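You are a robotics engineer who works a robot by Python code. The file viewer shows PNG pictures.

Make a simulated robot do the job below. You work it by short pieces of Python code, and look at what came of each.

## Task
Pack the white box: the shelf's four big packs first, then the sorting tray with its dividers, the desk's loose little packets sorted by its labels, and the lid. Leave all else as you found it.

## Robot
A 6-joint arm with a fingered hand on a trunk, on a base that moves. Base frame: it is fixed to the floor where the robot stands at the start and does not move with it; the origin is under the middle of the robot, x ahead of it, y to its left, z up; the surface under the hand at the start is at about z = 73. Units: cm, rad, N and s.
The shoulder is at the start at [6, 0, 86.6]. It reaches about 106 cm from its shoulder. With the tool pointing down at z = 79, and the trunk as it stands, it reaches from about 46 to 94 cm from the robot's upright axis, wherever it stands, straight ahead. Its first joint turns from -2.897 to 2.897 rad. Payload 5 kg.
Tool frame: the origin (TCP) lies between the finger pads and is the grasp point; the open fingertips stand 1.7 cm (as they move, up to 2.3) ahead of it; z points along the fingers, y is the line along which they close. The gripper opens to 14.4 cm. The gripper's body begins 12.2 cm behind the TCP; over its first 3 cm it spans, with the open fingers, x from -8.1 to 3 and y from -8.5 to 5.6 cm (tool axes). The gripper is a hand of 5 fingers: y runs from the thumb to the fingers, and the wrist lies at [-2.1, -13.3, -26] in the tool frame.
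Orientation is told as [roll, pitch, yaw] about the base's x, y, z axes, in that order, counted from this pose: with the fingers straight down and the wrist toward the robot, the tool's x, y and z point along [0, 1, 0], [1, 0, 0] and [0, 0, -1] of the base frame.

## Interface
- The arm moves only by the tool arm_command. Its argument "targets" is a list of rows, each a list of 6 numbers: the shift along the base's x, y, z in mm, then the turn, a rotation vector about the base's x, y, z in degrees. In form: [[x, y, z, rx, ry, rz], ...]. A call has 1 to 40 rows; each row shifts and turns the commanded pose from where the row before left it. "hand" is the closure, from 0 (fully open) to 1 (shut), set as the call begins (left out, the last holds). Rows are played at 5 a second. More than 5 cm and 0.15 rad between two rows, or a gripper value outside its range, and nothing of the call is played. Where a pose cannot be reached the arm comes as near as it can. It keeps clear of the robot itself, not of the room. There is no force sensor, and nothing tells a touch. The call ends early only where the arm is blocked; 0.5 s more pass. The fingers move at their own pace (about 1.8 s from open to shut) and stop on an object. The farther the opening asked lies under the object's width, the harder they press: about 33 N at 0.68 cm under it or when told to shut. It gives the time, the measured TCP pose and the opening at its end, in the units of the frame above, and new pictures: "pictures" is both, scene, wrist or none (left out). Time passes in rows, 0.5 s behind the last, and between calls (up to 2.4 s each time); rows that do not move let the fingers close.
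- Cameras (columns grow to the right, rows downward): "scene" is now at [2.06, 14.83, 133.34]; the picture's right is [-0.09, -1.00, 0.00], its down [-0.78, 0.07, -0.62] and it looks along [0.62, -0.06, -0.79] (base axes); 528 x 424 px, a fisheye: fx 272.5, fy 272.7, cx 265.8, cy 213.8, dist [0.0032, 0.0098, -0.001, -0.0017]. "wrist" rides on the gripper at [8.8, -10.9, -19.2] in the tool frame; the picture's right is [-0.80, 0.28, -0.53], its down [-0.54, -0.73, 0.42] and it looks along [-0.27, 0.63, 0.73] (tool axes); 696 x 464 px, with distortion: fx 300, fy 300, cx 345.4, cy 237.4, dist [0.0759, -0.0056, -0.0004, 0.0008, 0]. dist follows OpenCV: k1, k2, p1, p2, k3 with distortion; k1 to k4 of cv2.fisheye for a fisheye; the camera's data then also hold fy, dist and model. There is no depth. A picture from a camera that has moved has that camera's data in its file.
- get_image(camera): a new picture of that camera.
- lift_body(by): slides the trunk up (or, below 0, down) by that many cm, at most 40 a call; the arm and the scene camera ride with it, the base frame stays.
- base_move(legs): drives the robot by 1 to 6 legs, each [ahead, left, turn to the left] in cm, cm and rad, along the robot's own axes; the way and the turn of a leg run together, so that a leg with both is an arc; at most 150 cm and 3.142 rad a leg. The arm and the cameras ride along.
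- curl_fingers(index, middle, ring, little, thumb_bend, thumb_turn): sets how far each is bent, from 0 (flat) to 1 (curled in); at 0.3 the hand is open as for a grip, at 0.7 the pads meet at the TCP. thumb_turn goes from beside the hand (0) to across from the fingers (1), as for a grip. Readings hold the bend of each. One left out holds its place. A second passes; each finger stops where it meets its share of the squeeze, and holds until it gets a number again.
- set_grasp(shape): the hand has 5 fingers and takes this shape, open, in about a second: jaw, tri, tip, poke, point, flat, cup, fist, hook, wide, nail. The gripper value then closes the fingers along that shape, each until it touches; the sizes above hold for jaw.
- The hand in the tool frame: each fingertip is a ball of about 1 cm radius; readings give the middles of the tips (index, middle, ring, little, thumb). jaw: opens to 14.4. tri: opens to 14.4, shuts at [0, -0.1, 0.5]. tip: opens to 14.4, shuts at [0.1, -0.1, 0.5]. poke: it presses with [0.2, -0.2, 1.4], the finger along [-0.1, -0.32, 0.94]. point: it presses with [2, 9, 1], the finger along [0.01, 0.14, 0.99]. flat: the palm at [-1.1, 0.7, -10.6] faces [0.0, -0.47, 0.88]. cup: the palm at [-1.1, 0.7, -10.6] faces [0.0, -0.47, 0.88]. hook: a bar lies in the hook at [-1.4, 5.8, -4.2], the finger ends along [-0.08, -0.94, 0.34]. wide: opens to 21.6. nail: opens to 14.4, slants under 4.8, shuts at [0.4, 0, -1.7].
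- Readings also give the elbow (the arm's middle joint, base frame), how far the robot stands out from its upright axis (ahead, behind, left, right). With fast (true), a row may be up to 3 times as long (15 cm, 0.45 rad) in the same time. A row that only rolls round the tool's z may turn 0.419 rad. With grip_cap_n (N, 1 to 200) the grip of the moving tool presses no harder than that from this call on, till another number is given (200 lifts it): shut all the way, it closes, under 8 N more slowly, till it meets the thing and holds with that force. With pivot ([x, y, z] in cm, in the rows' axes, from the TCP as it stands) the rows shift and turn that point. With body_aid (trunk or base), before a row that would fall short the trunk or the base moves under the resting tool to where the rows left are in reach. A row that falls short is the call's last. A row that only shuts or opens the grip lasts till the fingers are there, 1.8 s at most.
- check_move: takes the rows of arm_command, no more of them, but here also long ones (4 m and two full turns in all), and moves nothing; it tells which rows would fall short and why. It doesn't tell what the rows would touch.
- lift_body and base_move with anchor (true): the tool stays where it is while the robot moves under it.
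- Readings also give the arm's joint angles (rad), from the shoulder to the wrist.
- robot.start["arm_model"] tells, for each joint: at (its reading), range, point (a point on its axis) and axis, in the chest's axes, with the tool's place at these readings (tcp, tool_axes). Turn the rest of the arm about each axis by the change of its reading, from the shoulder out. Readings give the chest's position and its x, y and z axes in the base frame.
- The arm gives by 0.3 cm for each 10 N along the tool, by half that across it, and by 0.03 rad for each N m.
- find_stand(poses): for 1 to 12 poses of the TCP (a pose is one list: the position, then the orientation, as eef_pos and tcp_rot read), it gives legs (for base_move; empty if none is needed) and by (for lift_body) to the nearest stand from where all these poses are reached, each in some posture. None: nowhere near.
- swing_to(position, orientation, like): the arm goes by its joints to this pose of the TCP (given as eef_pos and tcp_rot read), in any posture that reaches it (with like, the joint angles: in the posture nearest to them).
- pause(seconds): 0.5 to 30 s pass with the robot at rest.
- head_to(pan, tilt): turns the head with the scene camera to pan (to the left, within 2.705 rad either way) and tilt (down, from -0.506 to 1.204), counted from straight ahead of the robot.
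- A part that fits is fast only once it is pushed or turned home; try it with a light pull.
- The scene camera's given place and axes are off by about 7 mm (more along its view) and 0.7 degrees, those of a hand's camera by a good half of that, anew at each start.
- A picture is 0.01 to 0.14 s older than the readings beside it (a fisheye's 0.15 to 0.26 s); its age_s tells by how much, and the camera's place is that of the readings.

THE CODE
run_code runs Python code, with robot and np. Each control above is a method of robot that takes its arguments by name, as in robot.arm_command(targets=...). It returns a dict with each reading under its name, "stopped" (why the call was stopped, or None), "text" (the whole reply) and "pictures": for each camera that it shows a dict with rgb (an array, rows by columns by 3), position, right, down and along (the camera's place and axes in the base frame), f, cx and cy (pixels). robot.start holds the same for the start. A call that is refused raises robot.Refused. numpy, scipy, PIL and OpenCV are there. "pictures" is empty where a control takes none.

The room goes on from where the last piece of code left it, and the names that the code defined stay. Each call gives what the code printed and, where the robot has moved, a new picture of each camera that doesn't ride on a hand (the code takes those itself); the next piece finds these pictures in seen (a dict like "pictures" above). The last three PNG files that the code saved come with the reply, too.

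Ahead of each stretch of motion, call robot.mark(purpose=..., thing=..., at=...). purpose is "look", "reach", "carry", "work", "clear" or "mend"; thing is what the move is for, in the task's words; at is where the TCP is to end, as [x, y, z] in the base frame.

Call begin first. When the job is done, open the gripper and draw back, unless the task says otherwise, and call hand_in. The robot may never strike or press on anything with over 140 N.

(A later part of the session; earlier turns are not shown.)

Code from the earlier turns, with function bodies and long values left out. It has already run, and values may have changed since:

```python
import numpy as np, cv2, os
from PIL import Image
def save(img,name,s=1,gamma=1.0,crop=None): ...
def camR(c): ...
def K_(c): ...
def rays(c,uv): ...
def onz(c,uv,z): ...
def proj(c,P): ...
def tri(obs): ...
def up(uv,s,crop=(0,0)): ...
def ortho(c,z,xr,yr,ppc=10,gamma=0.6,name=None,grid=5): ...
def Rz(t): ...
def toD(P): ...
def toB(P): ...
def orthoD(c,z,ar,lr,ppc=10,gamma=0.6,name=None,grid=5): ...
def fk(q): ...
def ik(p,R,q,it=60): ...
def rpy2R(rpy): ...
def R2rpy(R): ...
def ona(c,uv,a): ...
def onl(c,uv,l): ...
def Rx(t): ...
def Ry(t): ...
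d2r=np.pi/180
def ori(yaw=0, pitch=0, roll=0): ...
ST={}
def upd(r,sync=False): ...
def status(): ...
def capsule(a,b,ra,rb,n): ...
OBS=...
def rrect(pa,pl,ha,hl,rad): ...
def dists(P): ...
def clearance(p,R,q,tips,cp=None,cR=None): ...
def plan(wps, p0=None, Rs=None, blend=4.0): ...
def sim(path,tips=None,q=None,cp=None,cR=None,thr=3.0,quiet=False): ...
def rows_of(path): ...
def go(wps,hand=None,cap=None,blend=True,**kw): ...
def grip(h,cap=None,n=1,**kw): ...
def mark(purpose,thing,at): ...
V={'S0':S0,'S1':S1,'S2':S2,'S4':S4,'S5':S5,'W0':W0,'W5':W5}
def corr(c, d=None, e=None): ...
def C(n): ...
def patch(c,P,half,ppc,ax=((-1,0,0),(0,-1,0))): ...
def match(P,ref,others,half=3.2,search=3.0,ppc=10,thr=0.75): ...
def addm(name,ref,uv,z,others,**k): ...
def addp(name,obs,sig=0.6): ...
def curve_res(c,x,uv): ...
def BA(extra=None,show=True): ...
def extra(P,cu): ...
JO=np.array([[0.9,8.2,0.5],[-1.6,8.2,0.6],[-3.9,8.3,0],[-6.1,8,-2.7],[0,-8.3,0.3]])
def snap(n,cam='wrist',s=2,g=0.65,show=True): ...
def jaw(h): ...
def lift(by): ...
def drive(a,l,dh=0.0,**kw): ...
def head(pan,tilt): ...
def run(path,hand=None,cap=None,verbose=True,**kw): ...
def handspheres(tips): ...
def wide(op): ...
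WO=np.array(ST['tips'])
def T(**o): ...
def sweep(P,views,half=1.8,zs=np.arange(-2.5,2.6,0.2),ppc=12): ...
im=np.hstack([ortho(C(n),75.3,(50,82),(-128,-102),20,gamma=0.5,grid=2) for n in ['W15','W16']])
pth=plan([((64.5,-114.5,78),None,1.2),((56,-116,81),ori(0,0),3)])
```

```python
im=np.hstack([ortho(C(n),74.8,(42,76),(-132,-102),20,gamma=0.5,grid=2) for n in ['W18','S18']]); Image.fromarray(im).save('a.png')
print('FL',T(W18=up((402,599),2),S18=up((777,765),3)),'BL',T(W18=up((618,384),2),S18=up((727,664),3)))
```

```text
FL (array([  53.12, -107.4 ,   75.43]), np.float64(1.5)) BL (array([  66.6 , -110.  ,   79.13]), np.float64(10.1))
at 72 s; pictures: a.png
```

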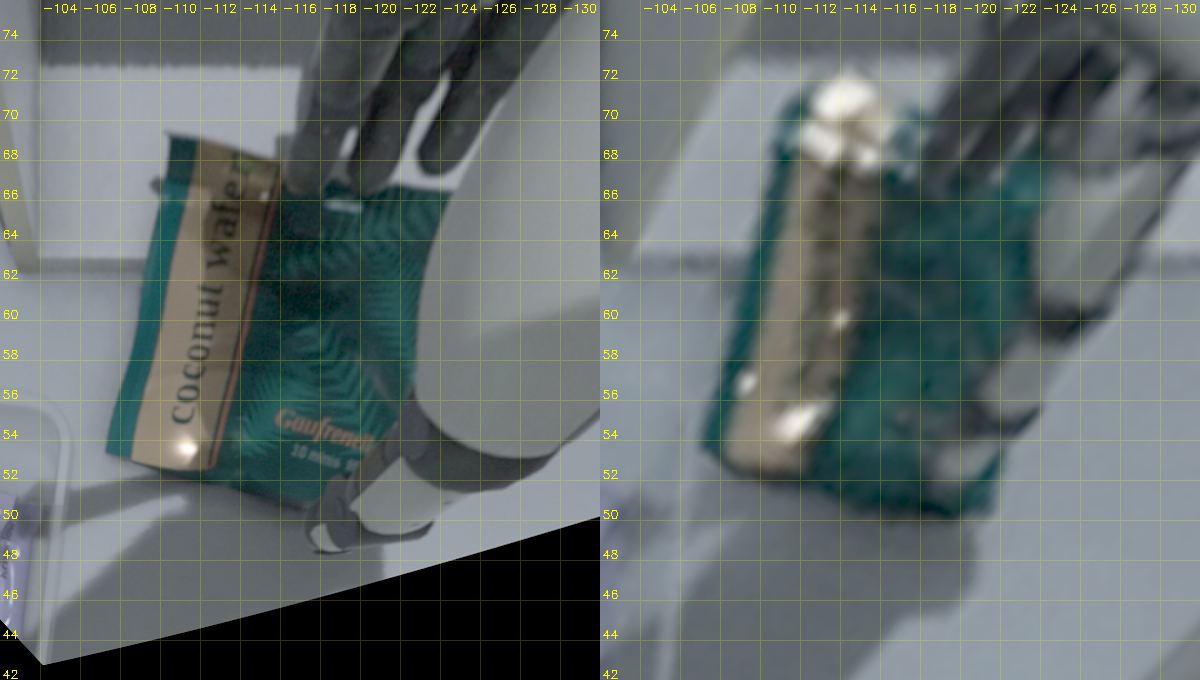

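```python
snap('W19'); snap('S19','scene',show=False)
im=np.hstack([ortho(C(n),74.8,(42,76),(-132,-102),20,gamma=0.5,grid=2) for n in ['W19','S19']]); Image.fromarray(im).save('a.png')
```

```text
at 72 s; pictures: W19.png, a.png
```

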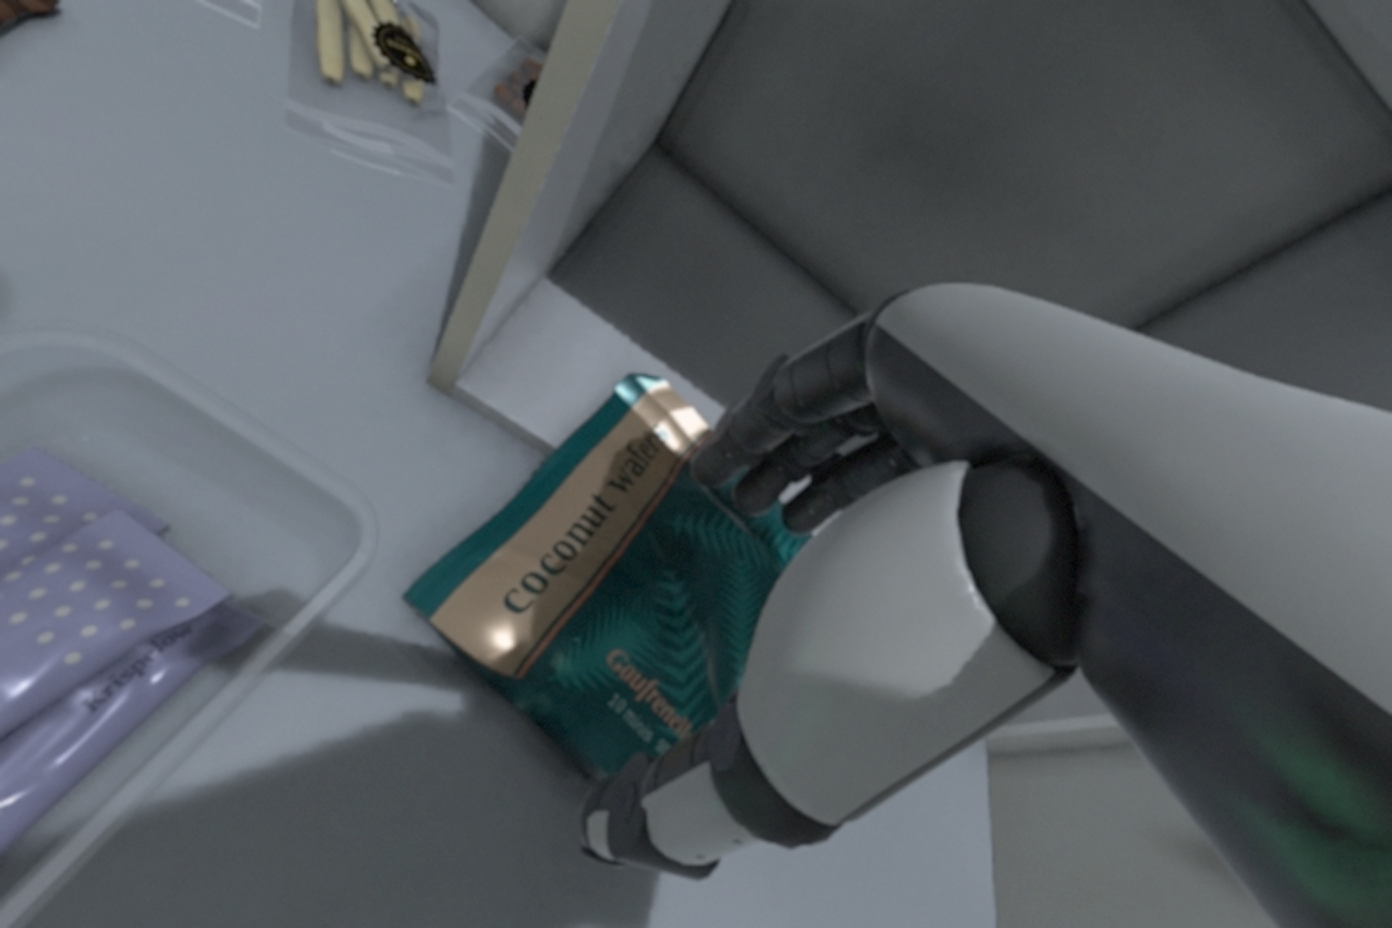

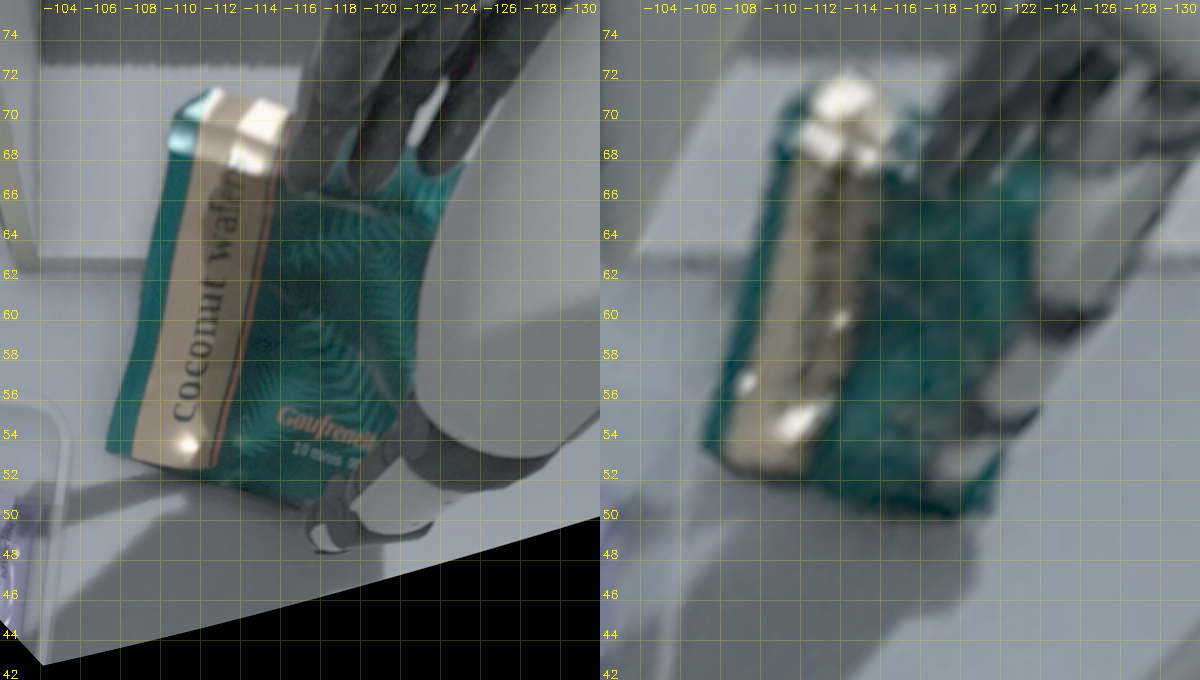

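```python
def wide(op):
    if op<=14.4: return jaw(1-op/14.4)
    t=(op-14.4)/7.2; o=JO*(1-t)+WO*t; return o
Rg=Rz(-10*d2r)@ori(-90,17,0)
pg=np.array([59.3,-116.1,75.35])
pth=plan([((54,-117,85),ori(-45,-8),3),((56,-116,81),Rz(-10*d2r)@ori(-90,12,0),3),(pg+[-0.3,0,2.2],Rg,3),(pg,None,2)])
q=sim(pth,wide(17.3))
print(pg+wide(17.3)@Rg.T, pg+wide(10)@Rg.T)
```

```text
rows 21 ikerr 0.00 qend [ 0.03  0.65  1.75 -1.32  0.79  2.2 ] margin [2.48 1.41 0.74 1.55 1.99 0.8 ] maxdq 0.37 min|q6| 0.38
   close: [((-1.2, 16), ('shelfM', 'cam')), ((-0.5, 20), ('shelfL', 'cam')), ((0.1, 20), ('tub1', 'th')), ((0.2, 17), ('tub1', 'tip4')), ((0.4, 20), ('shelfL', 'stalk')), ((1.2, 20), ('desk', 'tip2')), ((1.3, 17), ('shelfM', 'stalk')), ((1.4, 20), ('desk', 'tip1')), ((2.0, 20), ('desk', 'tip4')), ((2.1, 20), ('shelfB', 'tip4'))]
[[  58.26 -125.69   76.31]
 [  55.92 -125.32   75.46]
 [  53.58 -125.     75.35]
 [  50.66 -124.06   77.24]
 [  60.8  -106.44   76.06]] [[  59.26 -122.19   75.11]
 [  56.92 -121.77   74.31]
 [  54.57 -121.46   74.21]
 [  51.86 -120.86   75.87]
 [  60.45 -110.11   75.03]]
at 72 s; pictures: none, as the robot has not moved
```

```python
print(T(W13=up((470,497),2),W18=up((363,495),2),W15=up((497,412),2)))
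OBS['tub1']=((39,55.8),(-105.8,-79),(73,78.5))
for hd,pi,ro in [(-8,28,-5),(-6,30,-5)]:
    Rg=Rz(hd*d2r)@ori(-90,pi,ro)
    pg=np.array([59.3,-116.4,75.6])
    pth=plan([((54,-118,85),ori(-45,-8),3),((54,-117,82),Rz(hd*d2r)@ori(-90,18,ro),3),(pg+[-0.6,0,2.5],Rg,3),(pg,None,2)])
    q=sim(pth,wide(16.8))
    print(pg+wide(16.8)@Rg.T, pg+wide(10)@Rg.T,pg+wide(3)@Rg.T)
```

```text
(array([  55.5 , -104.23,   76.77]), np.float64(4.7))
rows 21 ikerr 0.00 qend [ 0.03  0.62  1.93 -1.82  0.73  2.78] margin [2.48 1.44 0.6  1.04 2.09 0.22] maxdq 0.37 min|q6| 0.39
   close: [((1.2, 20), ('desk', 'tip4')), ((1.2, 20), ('shelfL', 'cam')), ((1.4, 20), ('desk', 'tip2')), ((1.6, 20), ('tub1', 'th')), ((1.7, 17), ('tub1', 'tip4')), ((1.9, 20), ('desk', 'tip1')), ((2.2, 20), ('shelfB', 'tip4')), ((2.5, 20), ('desk', 'th')), ((2.6, 20), ('desk', 'f2')), ((2.6, 20), ('desk', 'tip3'))]
[[  58.55 -125.65   77.29]
 [  56.39 -125.5    76.02]
 [  54.1  -125.32   75.47]
 [  50.87 -124.35   76.72]
 [  60.38 -106.93   75.27]] [[  59.5  -122.47   76.08]
 [  57.33 -122.27   74.85]
 [  55.02 -122.1    74.31]
 [  52.04 -121.46   75.39]
 [  60.3  -110.43   74.78]] [[  60.01 -119.02   75.73]
 [  57.82 -118.82   74.54]
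 [  55.51 -118.64   74.  ]
 [  52.75 -118.37   74.7 ]
 [  59.83 -113.89   75.04]]
rows 21 ikerr 0.00 qend [ 0.04  0.61  1.96 -1.95  0.7   2.91] margin [2.48 1.45 0.57 0.92 2.13 0.09] maxdq 0.37 min|q6| 0.39
   close: [((1.2, 20), ('desk', 'tip2')), ((1.2, 20), ('desk', 'tip4')), ((1.3, 20), ('tub1', 'th')), ((1.4, 17), ('tub1', 'tip4')), ((1.9, 20), ('desk', 'tip1')), ((2.3, 20), ('shelfL', 'cam')), ((2.4, 20), ('desk', 'f2')), ((2.4, 20), ('desk', 'th')), ((2.4, 20), ('desk', 'tip3')), ((2.5, 20), ('shelfB', 'tip4'))]
[[  58.85 -125.67   77.31]
 [  56.73 -125.6    75.96]
 [  54.44 -125.51   75.33]
 [  51.15 -124.66   76.47]
 [  60.03 -106.89   75.26]] [[  59.71 -122.45   76.11]
 [  57.58 -122.35   74.81]
 [  55.29 -122.26   74.19]
 [  52.25 -121.74   75.16]
 [  60.1  -110.4    74.78]] [[  60.1  -118.99   75.77]
 [  57.95 -118.88   74.5 ]
 [  55.65 -118.79   73.88]
 [  52.86 -118.62   74.49]
 [  59.76 -113.87   75.05]]
at 72 s; pictures: none, as the robot has not moved
```

```python
OBS['tub1']=((39,55.0),(-105.3,-79),(73,77.8))
hd,pi,ro=-5,22,-4
Rg=Rz(hd*d2r)@ori(-90,pi,ro)
pg=np.array([57.6,-116.0,75.45])
pth=plan([((54,-118,85),ori(-45,-8),3),((54,-117,82),Rz(hd*d2r)@ori(-90,14,ro),3),(pg+[-0.3,0,2.5],Rg,3),(pg+[0,0,-0.3],None,2)])
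q=sim(pth,wide(16.8))
print(pg+wide(16.8)@Rg.T, pg+wide(10)@Rg.T,pg+wide(3)@Rg.T)
mark('mend','big pack (lower coconut wafer)',pg)
if np.abs(q[6])<2.85:
    run(pth,hand=0.22,cap=12)
    print(ST['pc']+ST['tips']@ST['Rc'].T)
    snap('W20');
```

```text
rows 21 ikerr 0.00 qend [ 0.04  0.59  1.93 -1.68  0.69  2.57] margin [2.48 1.47 0.63 1.18 2.1  0.43] maxdq 0.36 min|q6| 0.39
   close: [((0.9, 20), ('desk', 'tip4')), ((1.2, 20), ('desk', 'tip2')), ((1.4, 20), ('shelfL', 'cam')), ((1.4, 20), ('tub1', 'th')), ((1.5, 20), ('desk', 'tip1')), ((1.7, 17), ('tub1', 'tip4')), ((2.1, 16), ('shelfM', 'cam')), ((2.2, 20), ('desk', 'th')), ((2.5, 20), ('desk', 'f2')), ((2.5, 20), ('desk', 'tip0'))]
[[  57.42 -125.32   76.92]
 [  55.14 -125.23   75.87]
 [  52.79 -125.14   75.57]
 [  49.68 -124.35   77.17]
 [  58.24 -106.48   75.31]] [[  58.11 -122.06   75.71]
 [  55.82 -121.93   74.72]
 [  53.46 -121.85   74.42]
 [  50.58 -121.38   75.81]
 [  58.25 -109.97   74.72]] [[  58.43 -118.59   75.43]
 [  56.12 -118.46   74.47]
 [  53.76 -118.37   74.17]
 [  51.08 -118.24   75.16]
 [  57.97 -113.45   74.92]]
t 77.0 stopped None | cmd [  57.6  -116.     75.15] meas-cmd [-0.12  0.12 -0.07] fk-cmd [ 0.05  0.06 -0.07] rot err deg [ 0.21 -0.14 -0.35]
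  open 16.7 wide bend [0.26, 0.26, 0.24, 0.19, 0.02, 0.98] tips [[0.82, 9.43, -0.36], [-1.61, 9.34, -0.13], [-3.92, 9.54, -0.69], [-6.11, 9.17, -3.47], [0.0, -9.56, -0.39]]
  q [0.042, 0.593, 0.0, 1.929, -1.677, 0.691, 2.578] chest [ -5.77 -82.1  101.43] head -0.003
[[  57.41 -125.38   76.45]
 [  55.25 -125.18   75.32]
 [  52.89 -125.2    74.99]
 [  49.87 -124.44   76.72]
 [  58.29 -106.46   74.84]]
at 77 s; pictures: scene, W20.png
```

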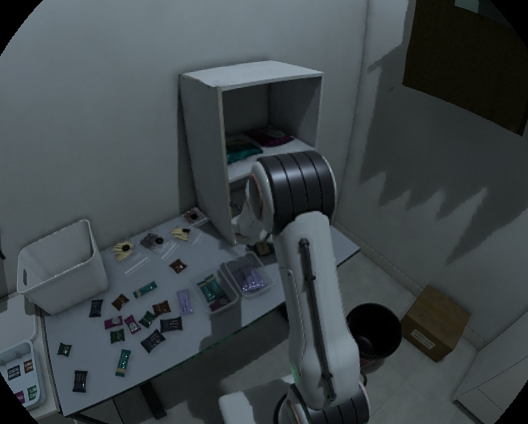

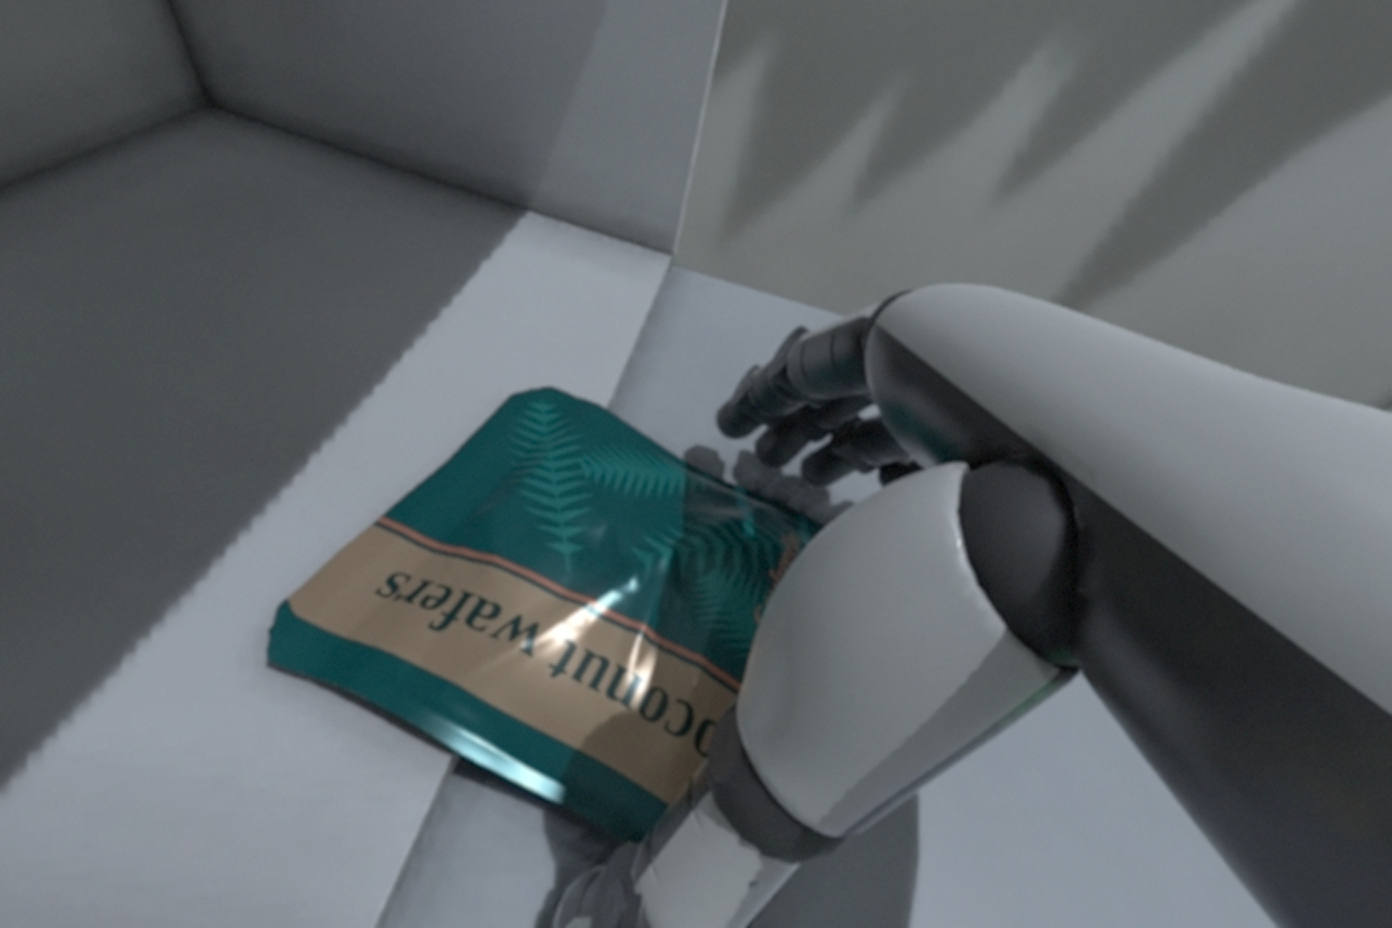

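```python
run([(pg+[0,0,0.1],Rg)]*6,hand=0.82,cap=12)
print(ST['pc']+ST['tips']@ST['Rc'].T)
snap('W21');
```

```text
t 78.7 stopped None | cmd [  57.6  -116.     75.55] meas-cmd [-0.07  0.11 -0.15] fk-cmd [ 0.05  0.02 -0.07] rot err deg [ 0.09 -0.12 -0.23]
  open 8.0 wide bend [0.51, 0.5, 0.51, 0.48, 0.45, 0.99] tips [[0.78, 4.41, 0.62], [-1.63, 4.56, 0.57], [-3.85, 4.46, -0.02], [-5.92, 5.3, -1.55], [0.06, -5.81, 0.42]]
  q [0.042, 0.585, 0.0, 1.929, -1.665, 0.693, 2.562] chest [ -5.77 -82.11 101.43] head -0.003
[[  58.17 -120.49   75.58]
 [  55.9  -120.5    74.73]
 [  53.64 -120.22   74.44]
 [  51.09 -120.79   75.14]
 [  58.32 -110.27   74.78]]
at 79 s; pictures: scene, W21.png
```

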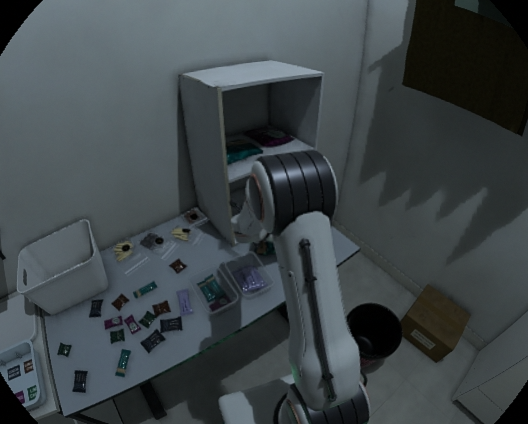

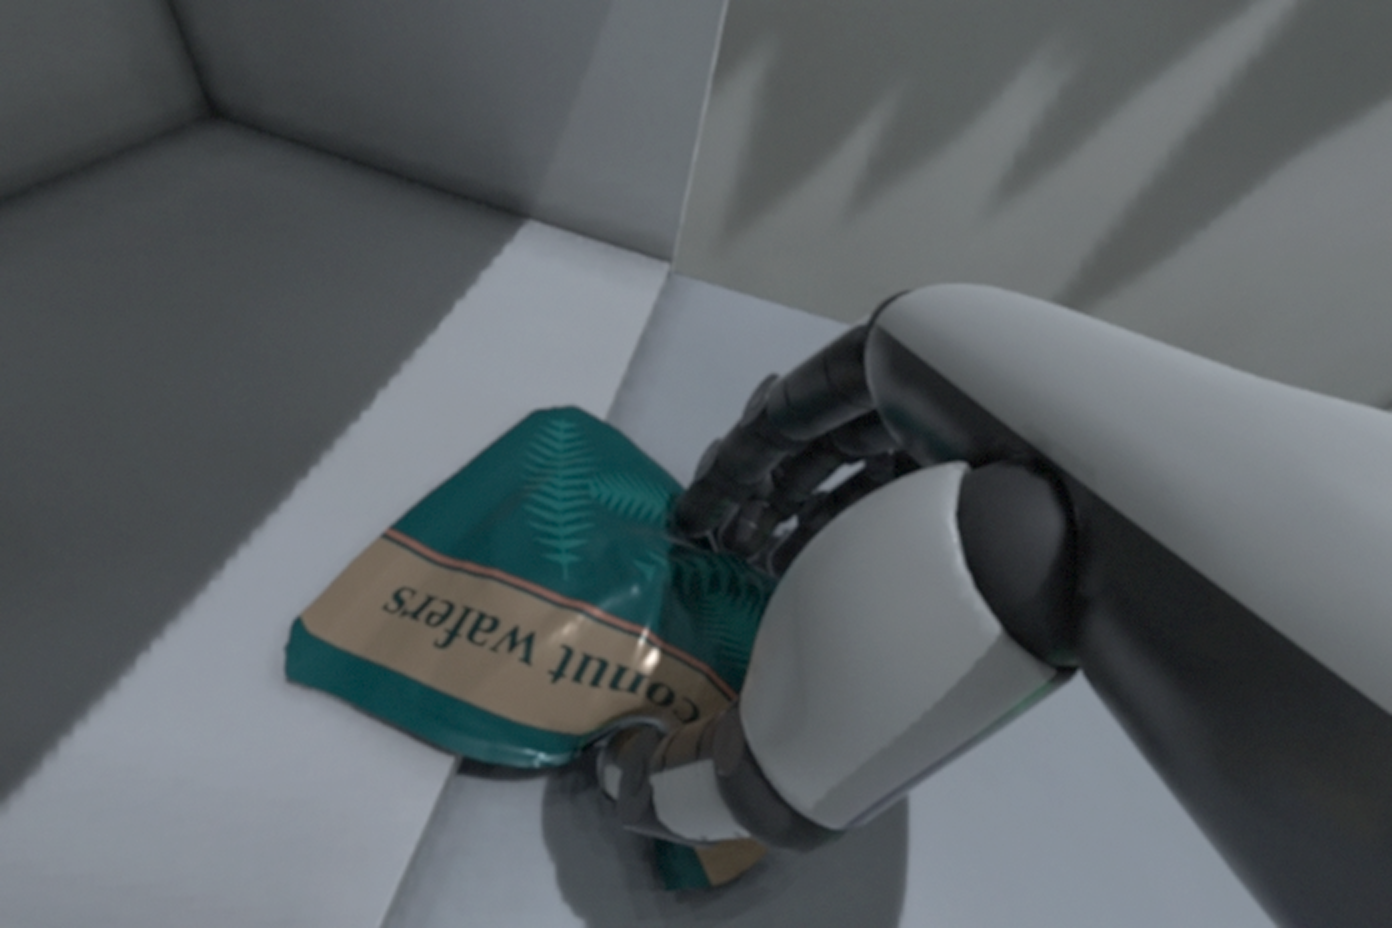

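```python
mark('carry','big pack (lower coconut wafer)',(81.3,-37,79))
pth=plan([((56.8,-116.2,78.3),None,0.9),((53,-117.5,83),Rz(-3*d2r)@ori(-90,16,-2),2)])
sim(pth,thr=2)
run(pth,hand=0.85,cap=12)
snap('W22'); snap('S22','scene');
```

```text
rows 9 ikerr 0.00 qend [ 0.11  0.37  1.98 -1.32  0.7   2.05] margin [2.75 1.47 0.59 1.2  2.17 0.44] maxdq 0.13 min|q6| 0.68
   close: [((0.6, 0), ('desk', 'tip2')), ((0.8, 0), ('desk', 'tip1')), ((0.9, 0), ('desk', 'tip4')), ((1.3, 0), ('desk', 'tip3')), ((1.4, 0), ('shelfL', 'cam')), ((1.7, 0), ('desk', 'f2')), ((1.7, 0), ('desk', 'tip0'))]
t 81.4 stopped None | cmd [  53.  -117.5   83. ] meas-cmd [ 0.07  0.02 -0.19] fk-cmd [-0.01  0.04 -0.19] rot err deg [ 0.21 -0.17 -0.29]
  open 2.02 wide bend [0.68, 0.67, 0.7, 0.7, 0.6, 1.0] tips [[0.87, 1.41, 0.53], [-1.62, 1.61, 0.49], [-4.01, 1.02, 0.1], [-6.1, 1.21, -1.82], [0.03, -2.94, 0.36]]
  q [0.115, 0.375, 0.0, 1.976, -1.319, 0.695, 2.054] chest [ -5.78 -82.12 101.42] head -0.003
at 83 s; pictures: scene, W22.png, S22.png
```

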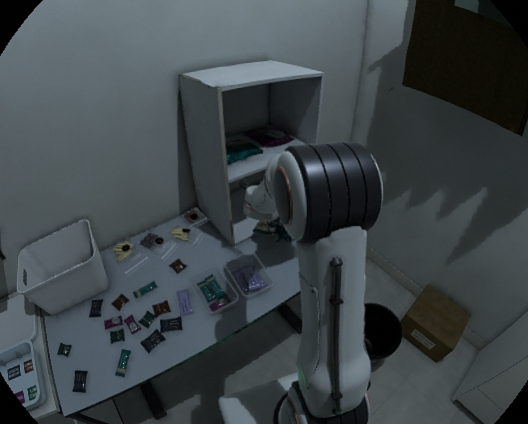

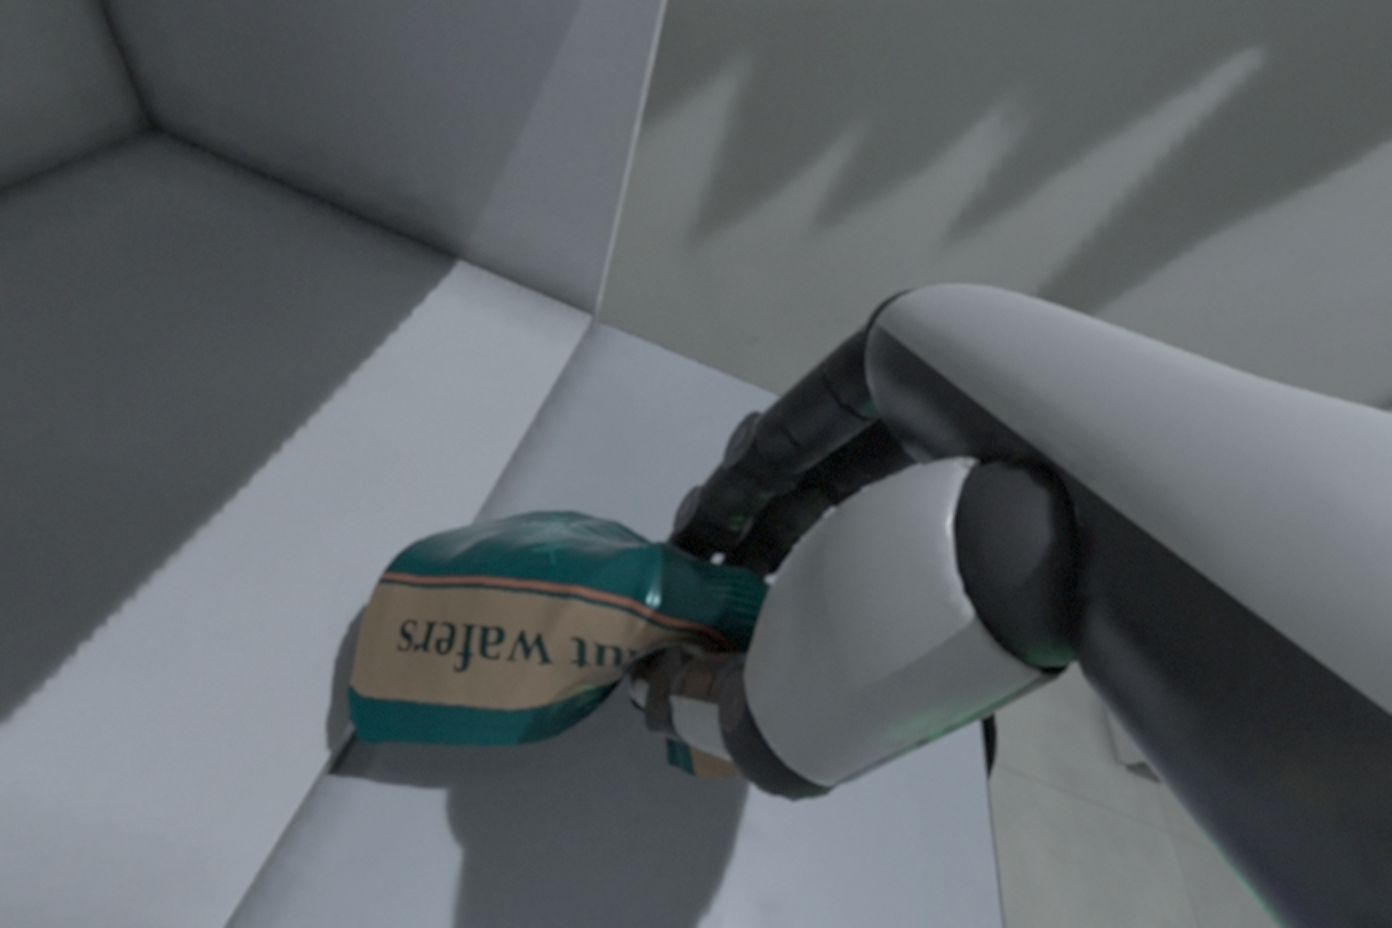

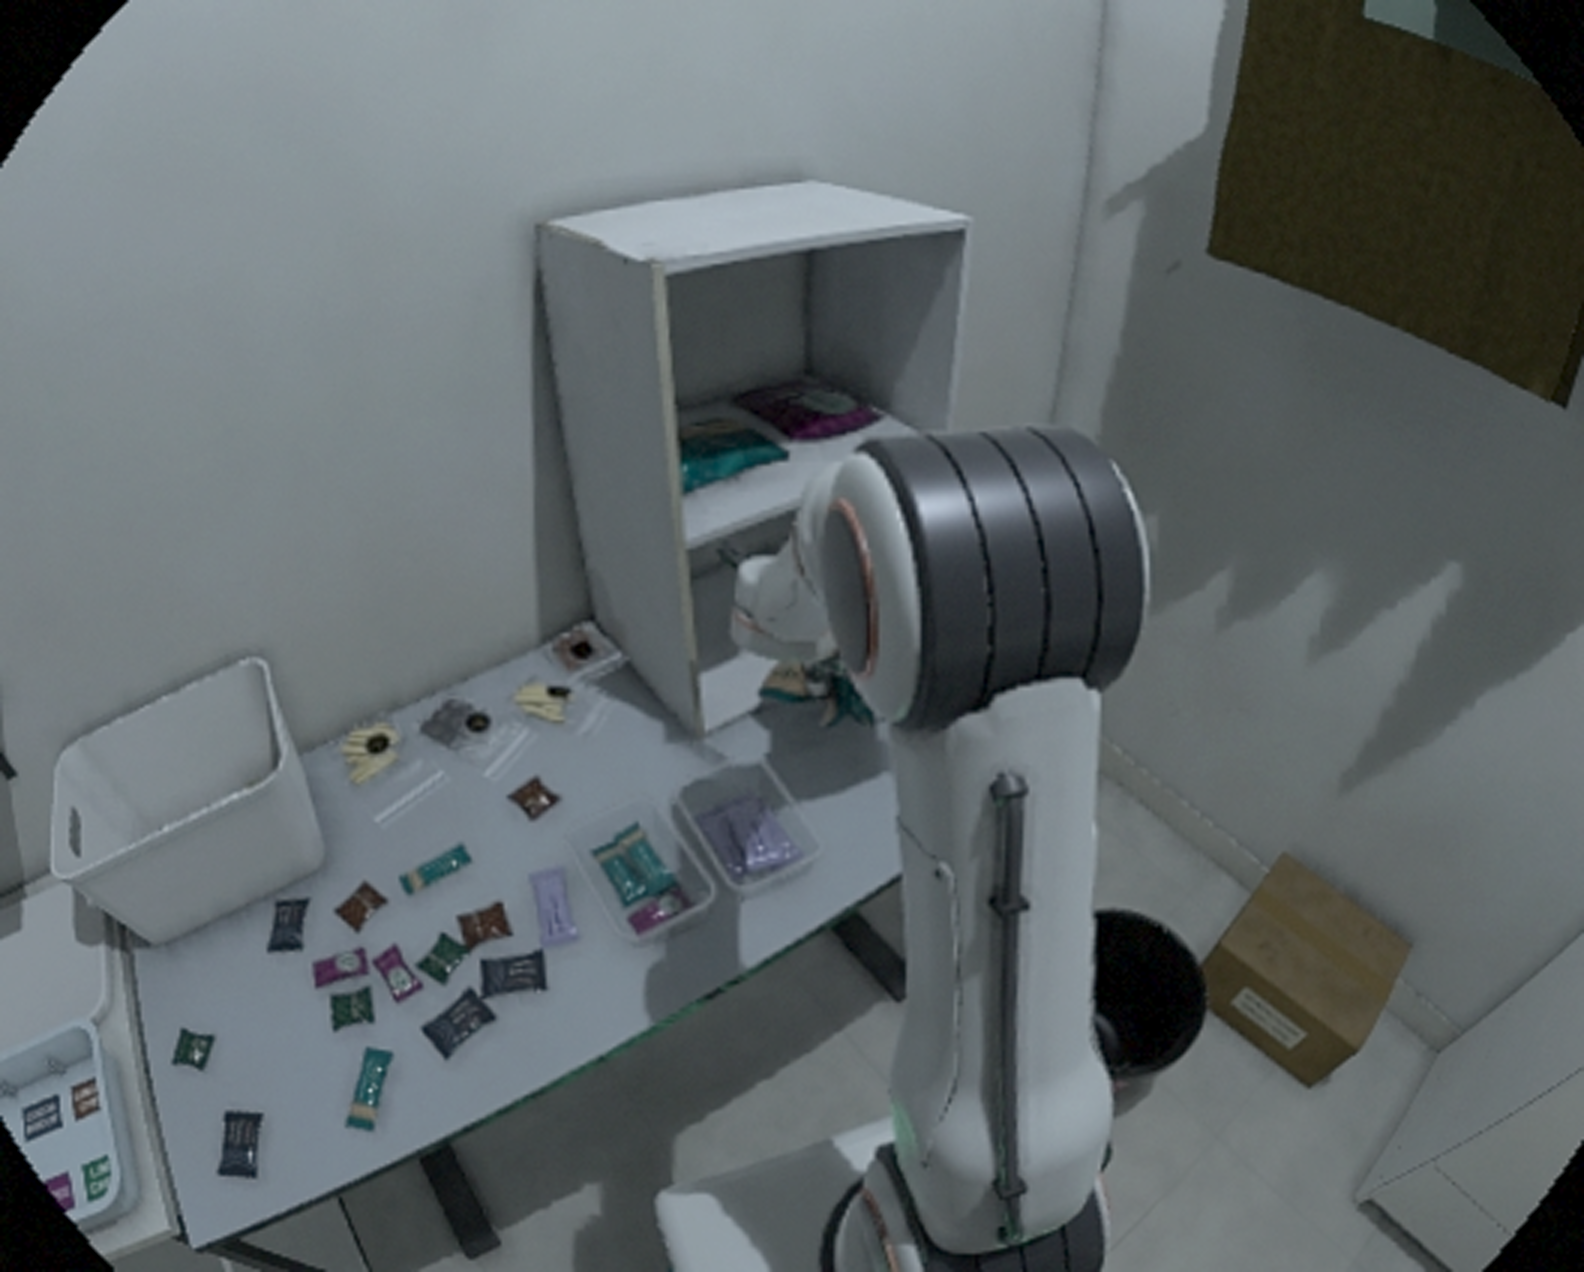

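```python
pth=plan([((48,-114,92),None,3.5),((49,-99,104),ori(-88,5,0),3.5)])
q=sim(pth,thr=3)
cpB=np.array([6,-44,101.5]); pB=pth[-1][0]+cpB-ST['cp']
p3=plan([((70,-45,105),None,3.5),((79.3,-35.5,103),ori(-90,0,0),3.5),((79.6,-35.5,90),None,3)],pB,pth[-1][1])
sim(p3,q=q,cp=cpB)
run(pth,hand=0.88,cap=12)
snap('W23');
```

```text
rows 11 ikerr 0.00 qend [-0.25 -0.01  1.85 -1.11  1.47  1.31] margin [2.62 1.45 0.48 1.54 1.39 0.95] maxdq 0.12 min|q6| 0.69
   close: []
rows 16 ikerr 0.00 qend [-0.63  0.84  0.97 -1.22  1.92  1.37] margin [2.23 1.21 0.71 1.45 0.63 1.63] maxdq 0.20 min|q6| 1.47
   close: [((-1.4, 15), ('ledge', 'wrist')), ((-1.3, 15), ('ledge', 'fore')), ((1.2, 11), ('ledge', 'cam')), ((1.6, 11), ('ledge', 'stalk')), ((2.6, 15), ('box', 'tip3')), ((2.7, 15), ('box', 'f3'))]
t 88.4 stopped None | cmd [ 49. -99. 104.] meas-cmd [ 0.04  0.02 -0.19] fk-cmd [ 0.02  0.01 -0.16] rot err deg [0.22 0.19 0.16]
  open 2.23 wide bend [0.64, 0.63, 0.66, 0.66, 0.64, 1.0] tips [[0.94, 2.02, 0.65], [-1.58, 2.24, 0.52], [-3.9, 1.78, 0.0], [-6.12, 1.92, -1.6], [0.06, -2.07, 0.41]]
  q [-0.243, -0.002, 0.0, 1.845, -1.103, 1.468, 1.302] chest [ -5.88 -82.09 101.46] head -0.003
at 89 s; pictures: scene, W23.png
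```

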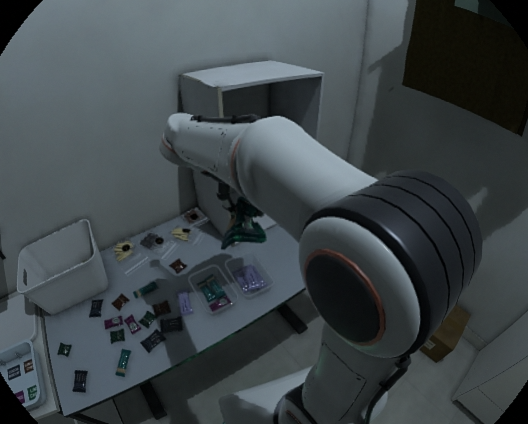

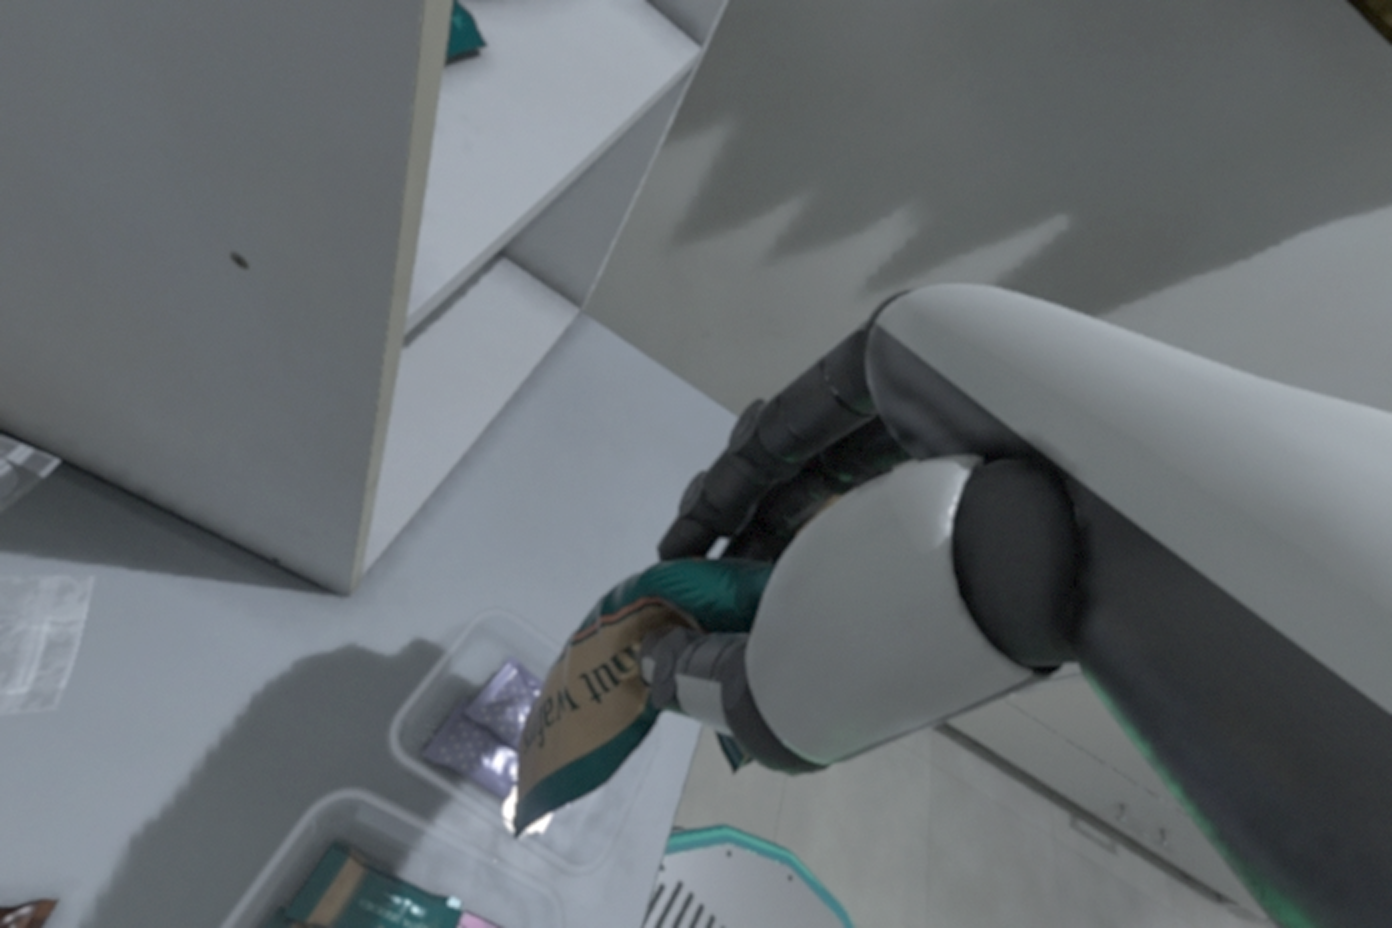

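```python
print('ledge FR',T(S0=up((873,207),3),S4=up((820,531),3),S9=up((626,482),3),S2=up((206,684),3)))
print('ledge BR',T(S9=up((629,370),3),S4=up((790,508),3),S2=up((165,655),3)))
print('ledge FL',T(S0=up((330,330),3),S4=up((298,645),3),S9=up((169,546),3)))
print('sheet TR',T(S4=up((738,249),3),S9=up((571,155),3),S2=up((52,414),3)))
print('sheet BR',T(S4=up((790,528),3),S9=up((595,472),3),S0=up((843,203),3)))
snap('S23','scene',show=False)
save(V['S23']['rgb'],'a.png',8,0.6,crop=(190,160,300,280))
print(T(W23=up((517,834),2),S23=(222,245)))
```

```text
ledge FR (array([ 74.06, -21.27, 102.55]), np.float64(1.2))
ledge BR (array([ 86.77, -22.48, 102.92]), np.float64(11.3))
ledge FL (array([ 74.32,  29.82, 102.72]), np.float64(0.5))
sheet TR (array([ 89.24, -18.89, 129.57]), np.float64(0.4))
sheet BR (array([ 75.07, -18.48, 103.21]), np.float64(0.3))
(array([ 49.07, -91.84,  93.6 ]), np.float64(3.5))
at 91 s; pictures: a.png
```

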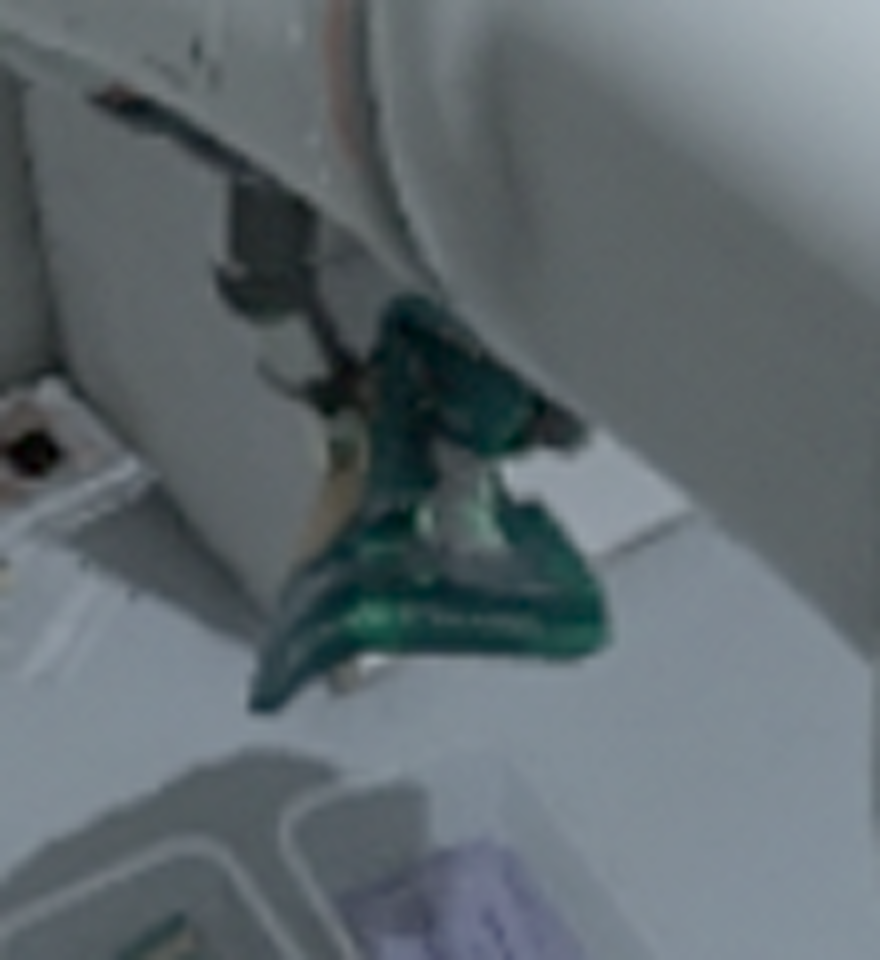

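```python
OBS['ledge']=((74,95),(-21.5,30),(100.5,103))
OBS['sheet1']=((74.5,95),(-19,28),(103,110)); OBS['sheet2']=((78,95),(-19,28),(110,118)); OBS['sheet3']=((82.5,95),(-19,28),(118,130))
drive(6,-44)
pth=plan([((70,-48,108),ori(-45,3),3.5),((81,-34,107),ori(6,6),3.5),((81.3,-32,96),None,3),((81.3,-31.5,87.5),None,3)])
q=sim(pth)
p4=plan([((81.3,-31.5,84),None,2),((81.3,-35,80),None,2),((81.3,-38,77.5),ori(3,3),2)],pth[-1][0],pth[-1][1])
sim(p4,q=q); sim(p4[-1:],jaw(0.35),q=q)
```

```text
t 96.3 stopped None | cmd [ 60.88 -61.   103.89] meas-cmd [-0.02  0.01 -0.08] fk-cmd [ 0.02 -0.01  0.08] rot err deg [-0.02  0.01  0.  ]
  open 2.25 wide bend [0.64, 0.63, 0.66, 0.66, 0.64, 1.0] tips [[0.94, 2.02, 0.65], [-1.58, 2.24, 0.52], [-3.95, 1.72, -0.04], [-6.12, 1.92, -1.6], [0.06, -2.07, 0.41]]
  q [-0.243, -0.002, 0.0, 1.845, -1.105, 1.468, 1.302] chest [  5.95 -44.22 101.56] head 0.002
rows 21 ikerr 0.00 qend [-0.49  0.45  1.72 -0.38  0.28  0.3 ] margin [2.38 1.46 0.72 1.76 1.39 1.7 ] maxdq 0.18 min|q6| 0.28
   close: []
rows 9 ikerr 0.00 qend [-0.38  0.6   1.74 -0.3   0.12  0.26] margin [2.38 1.46 0.8  2.39 2.59 2.57] maxdq 0.06 min|q6| 0.10
   close: [((0.9, 8), ('box', 'wrist')), ((2.0, 8), ('box', 'cam')), ((2.3, 8), ('box', 'palm')), ((2.7, 8), ('box', 'stalk')), ((2.9, 5), ('box', 'th')), ((2.9, 8), ('desk', 'tip0')), ((2.9, 8), ('desk', 'tip4'))]
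rows 1 ikerr 0.00 qend [-0.38  0.6   1.74 -0.3   0.12  0.26] margin [2.38 1.46 0.82 2.48 2.59 2.71] maxdq 0.16 min|q6| 0.12
   close: [((0.9, 0), ('box', 'wrist')), ((1.6, 0), ('box', 'f2')), ((1.7, 0), ('box', 'f0')), ((1.7, 0), ('box', 'f1')), ((2.0, 0), ('box', 'cam')), ((2.1, 0), ('box', 'f3')), ((2.2, 0), ('box', 'th')), ((2.3, 0), ('box', 'palm')), ((2.7, 0), ('box', 'stalk')), ((2.8, 0), ('desk', 'tip4'))]
at 96 s; pictures: scene
```

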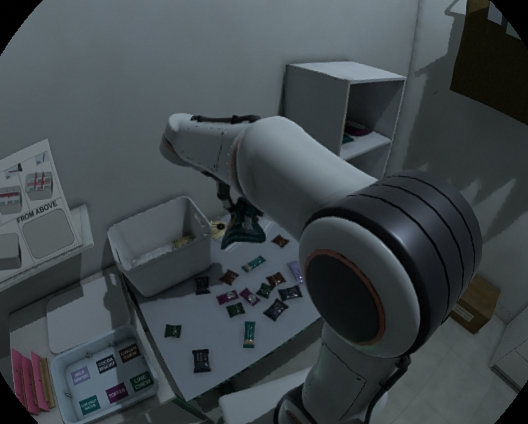

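```python
pth=plan([((70,-48,108),ori(-45,3),3.5),((81,-34,107),ori(10,1),3.5),((81.3,-32.5,96),None,3),((81.3,-32,87.5),None,3)])
q=sim(pth)
p4=plan([((81.3,-32,84.5),None,2),((81.3,-35,80.5),ori(7,-4),2),((81.3,-38,78),ori(4,-6),2)],pth[-1][0],pth[-1][1])
sim(p4,q=q); sim(p4[-1:],jaw(0.35),q=q)
run(pth)
head(0.2,0.85)
snap('W24'); snap('S24','scene');
```

```text
rows 21 ikerr 0.00 qend [-0.45  0.49  1.62 -0.1   0.43 -0.12] margin [2.41 1.46 0.72 1.76 1.39 1.7 ] maxdq 0.19 min|q6| 0.43
   close: []
rows 8 ikerr 0.00 qend [-0.37  0.65  1.58 -0.11  0.43 -0.09] margin [2.41 1.41 0.93 2.75 2.43 2.88] maxdq 0.03 min|q6| 0.37
   close: [((2.6, 7), ('box', 'f1')), ((2.7, 7), ('box', 'f2'))]
rows 1 ikerr 0.00 qend [-0.37  0.65  1.58 -0.11  0.43 -0.09] margin [2.41 1.41 0.94 2.75 2.43 2.88] maxdq 0.17 min|q6| 0.43
   close: [((0.6, 0), ('box', 'f2')), ((0.8, 0), ('box', 'f1')), ((0.8, 0), ('box', 'f3')), ((0.9, 0), ('box', 'f0')), ((2.7, 0), ('desk', 'tip1')), ((2.8, 0), ('box', 'tip2')), ((2.8, 0), ('box', 'tip3')), ((2.8, 0), ('desk', 'tip0'))]
t 102.2 stopped None | cmd [ 81.3 -32.   87.5] meas-cmd [-0.03  0.1  -0.08] fk-cmd [-0.12 -0.07  0.11] rot err deg [ 0.24 -0.01 -0.21]
  open 2.25 wide bend [0.64, 0.63, 0.66, 0.66, 0.64, 1.0] tips [[0.94, 2.02, 0.65], [-1.58, 2.24, 0.52], [-3.95, 1.72, -0.04], [-6.12, 1.92, -1.6], [0.06, -2.07, 0.41]]
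  q [-0.45, 0.48, 0.0, 1.63, -0.091, 0.424, -0.126] chest [  5.95 -44.16 101.57] head 0.002
at 104 s; pictures: scene, W24.png, S24.png
```

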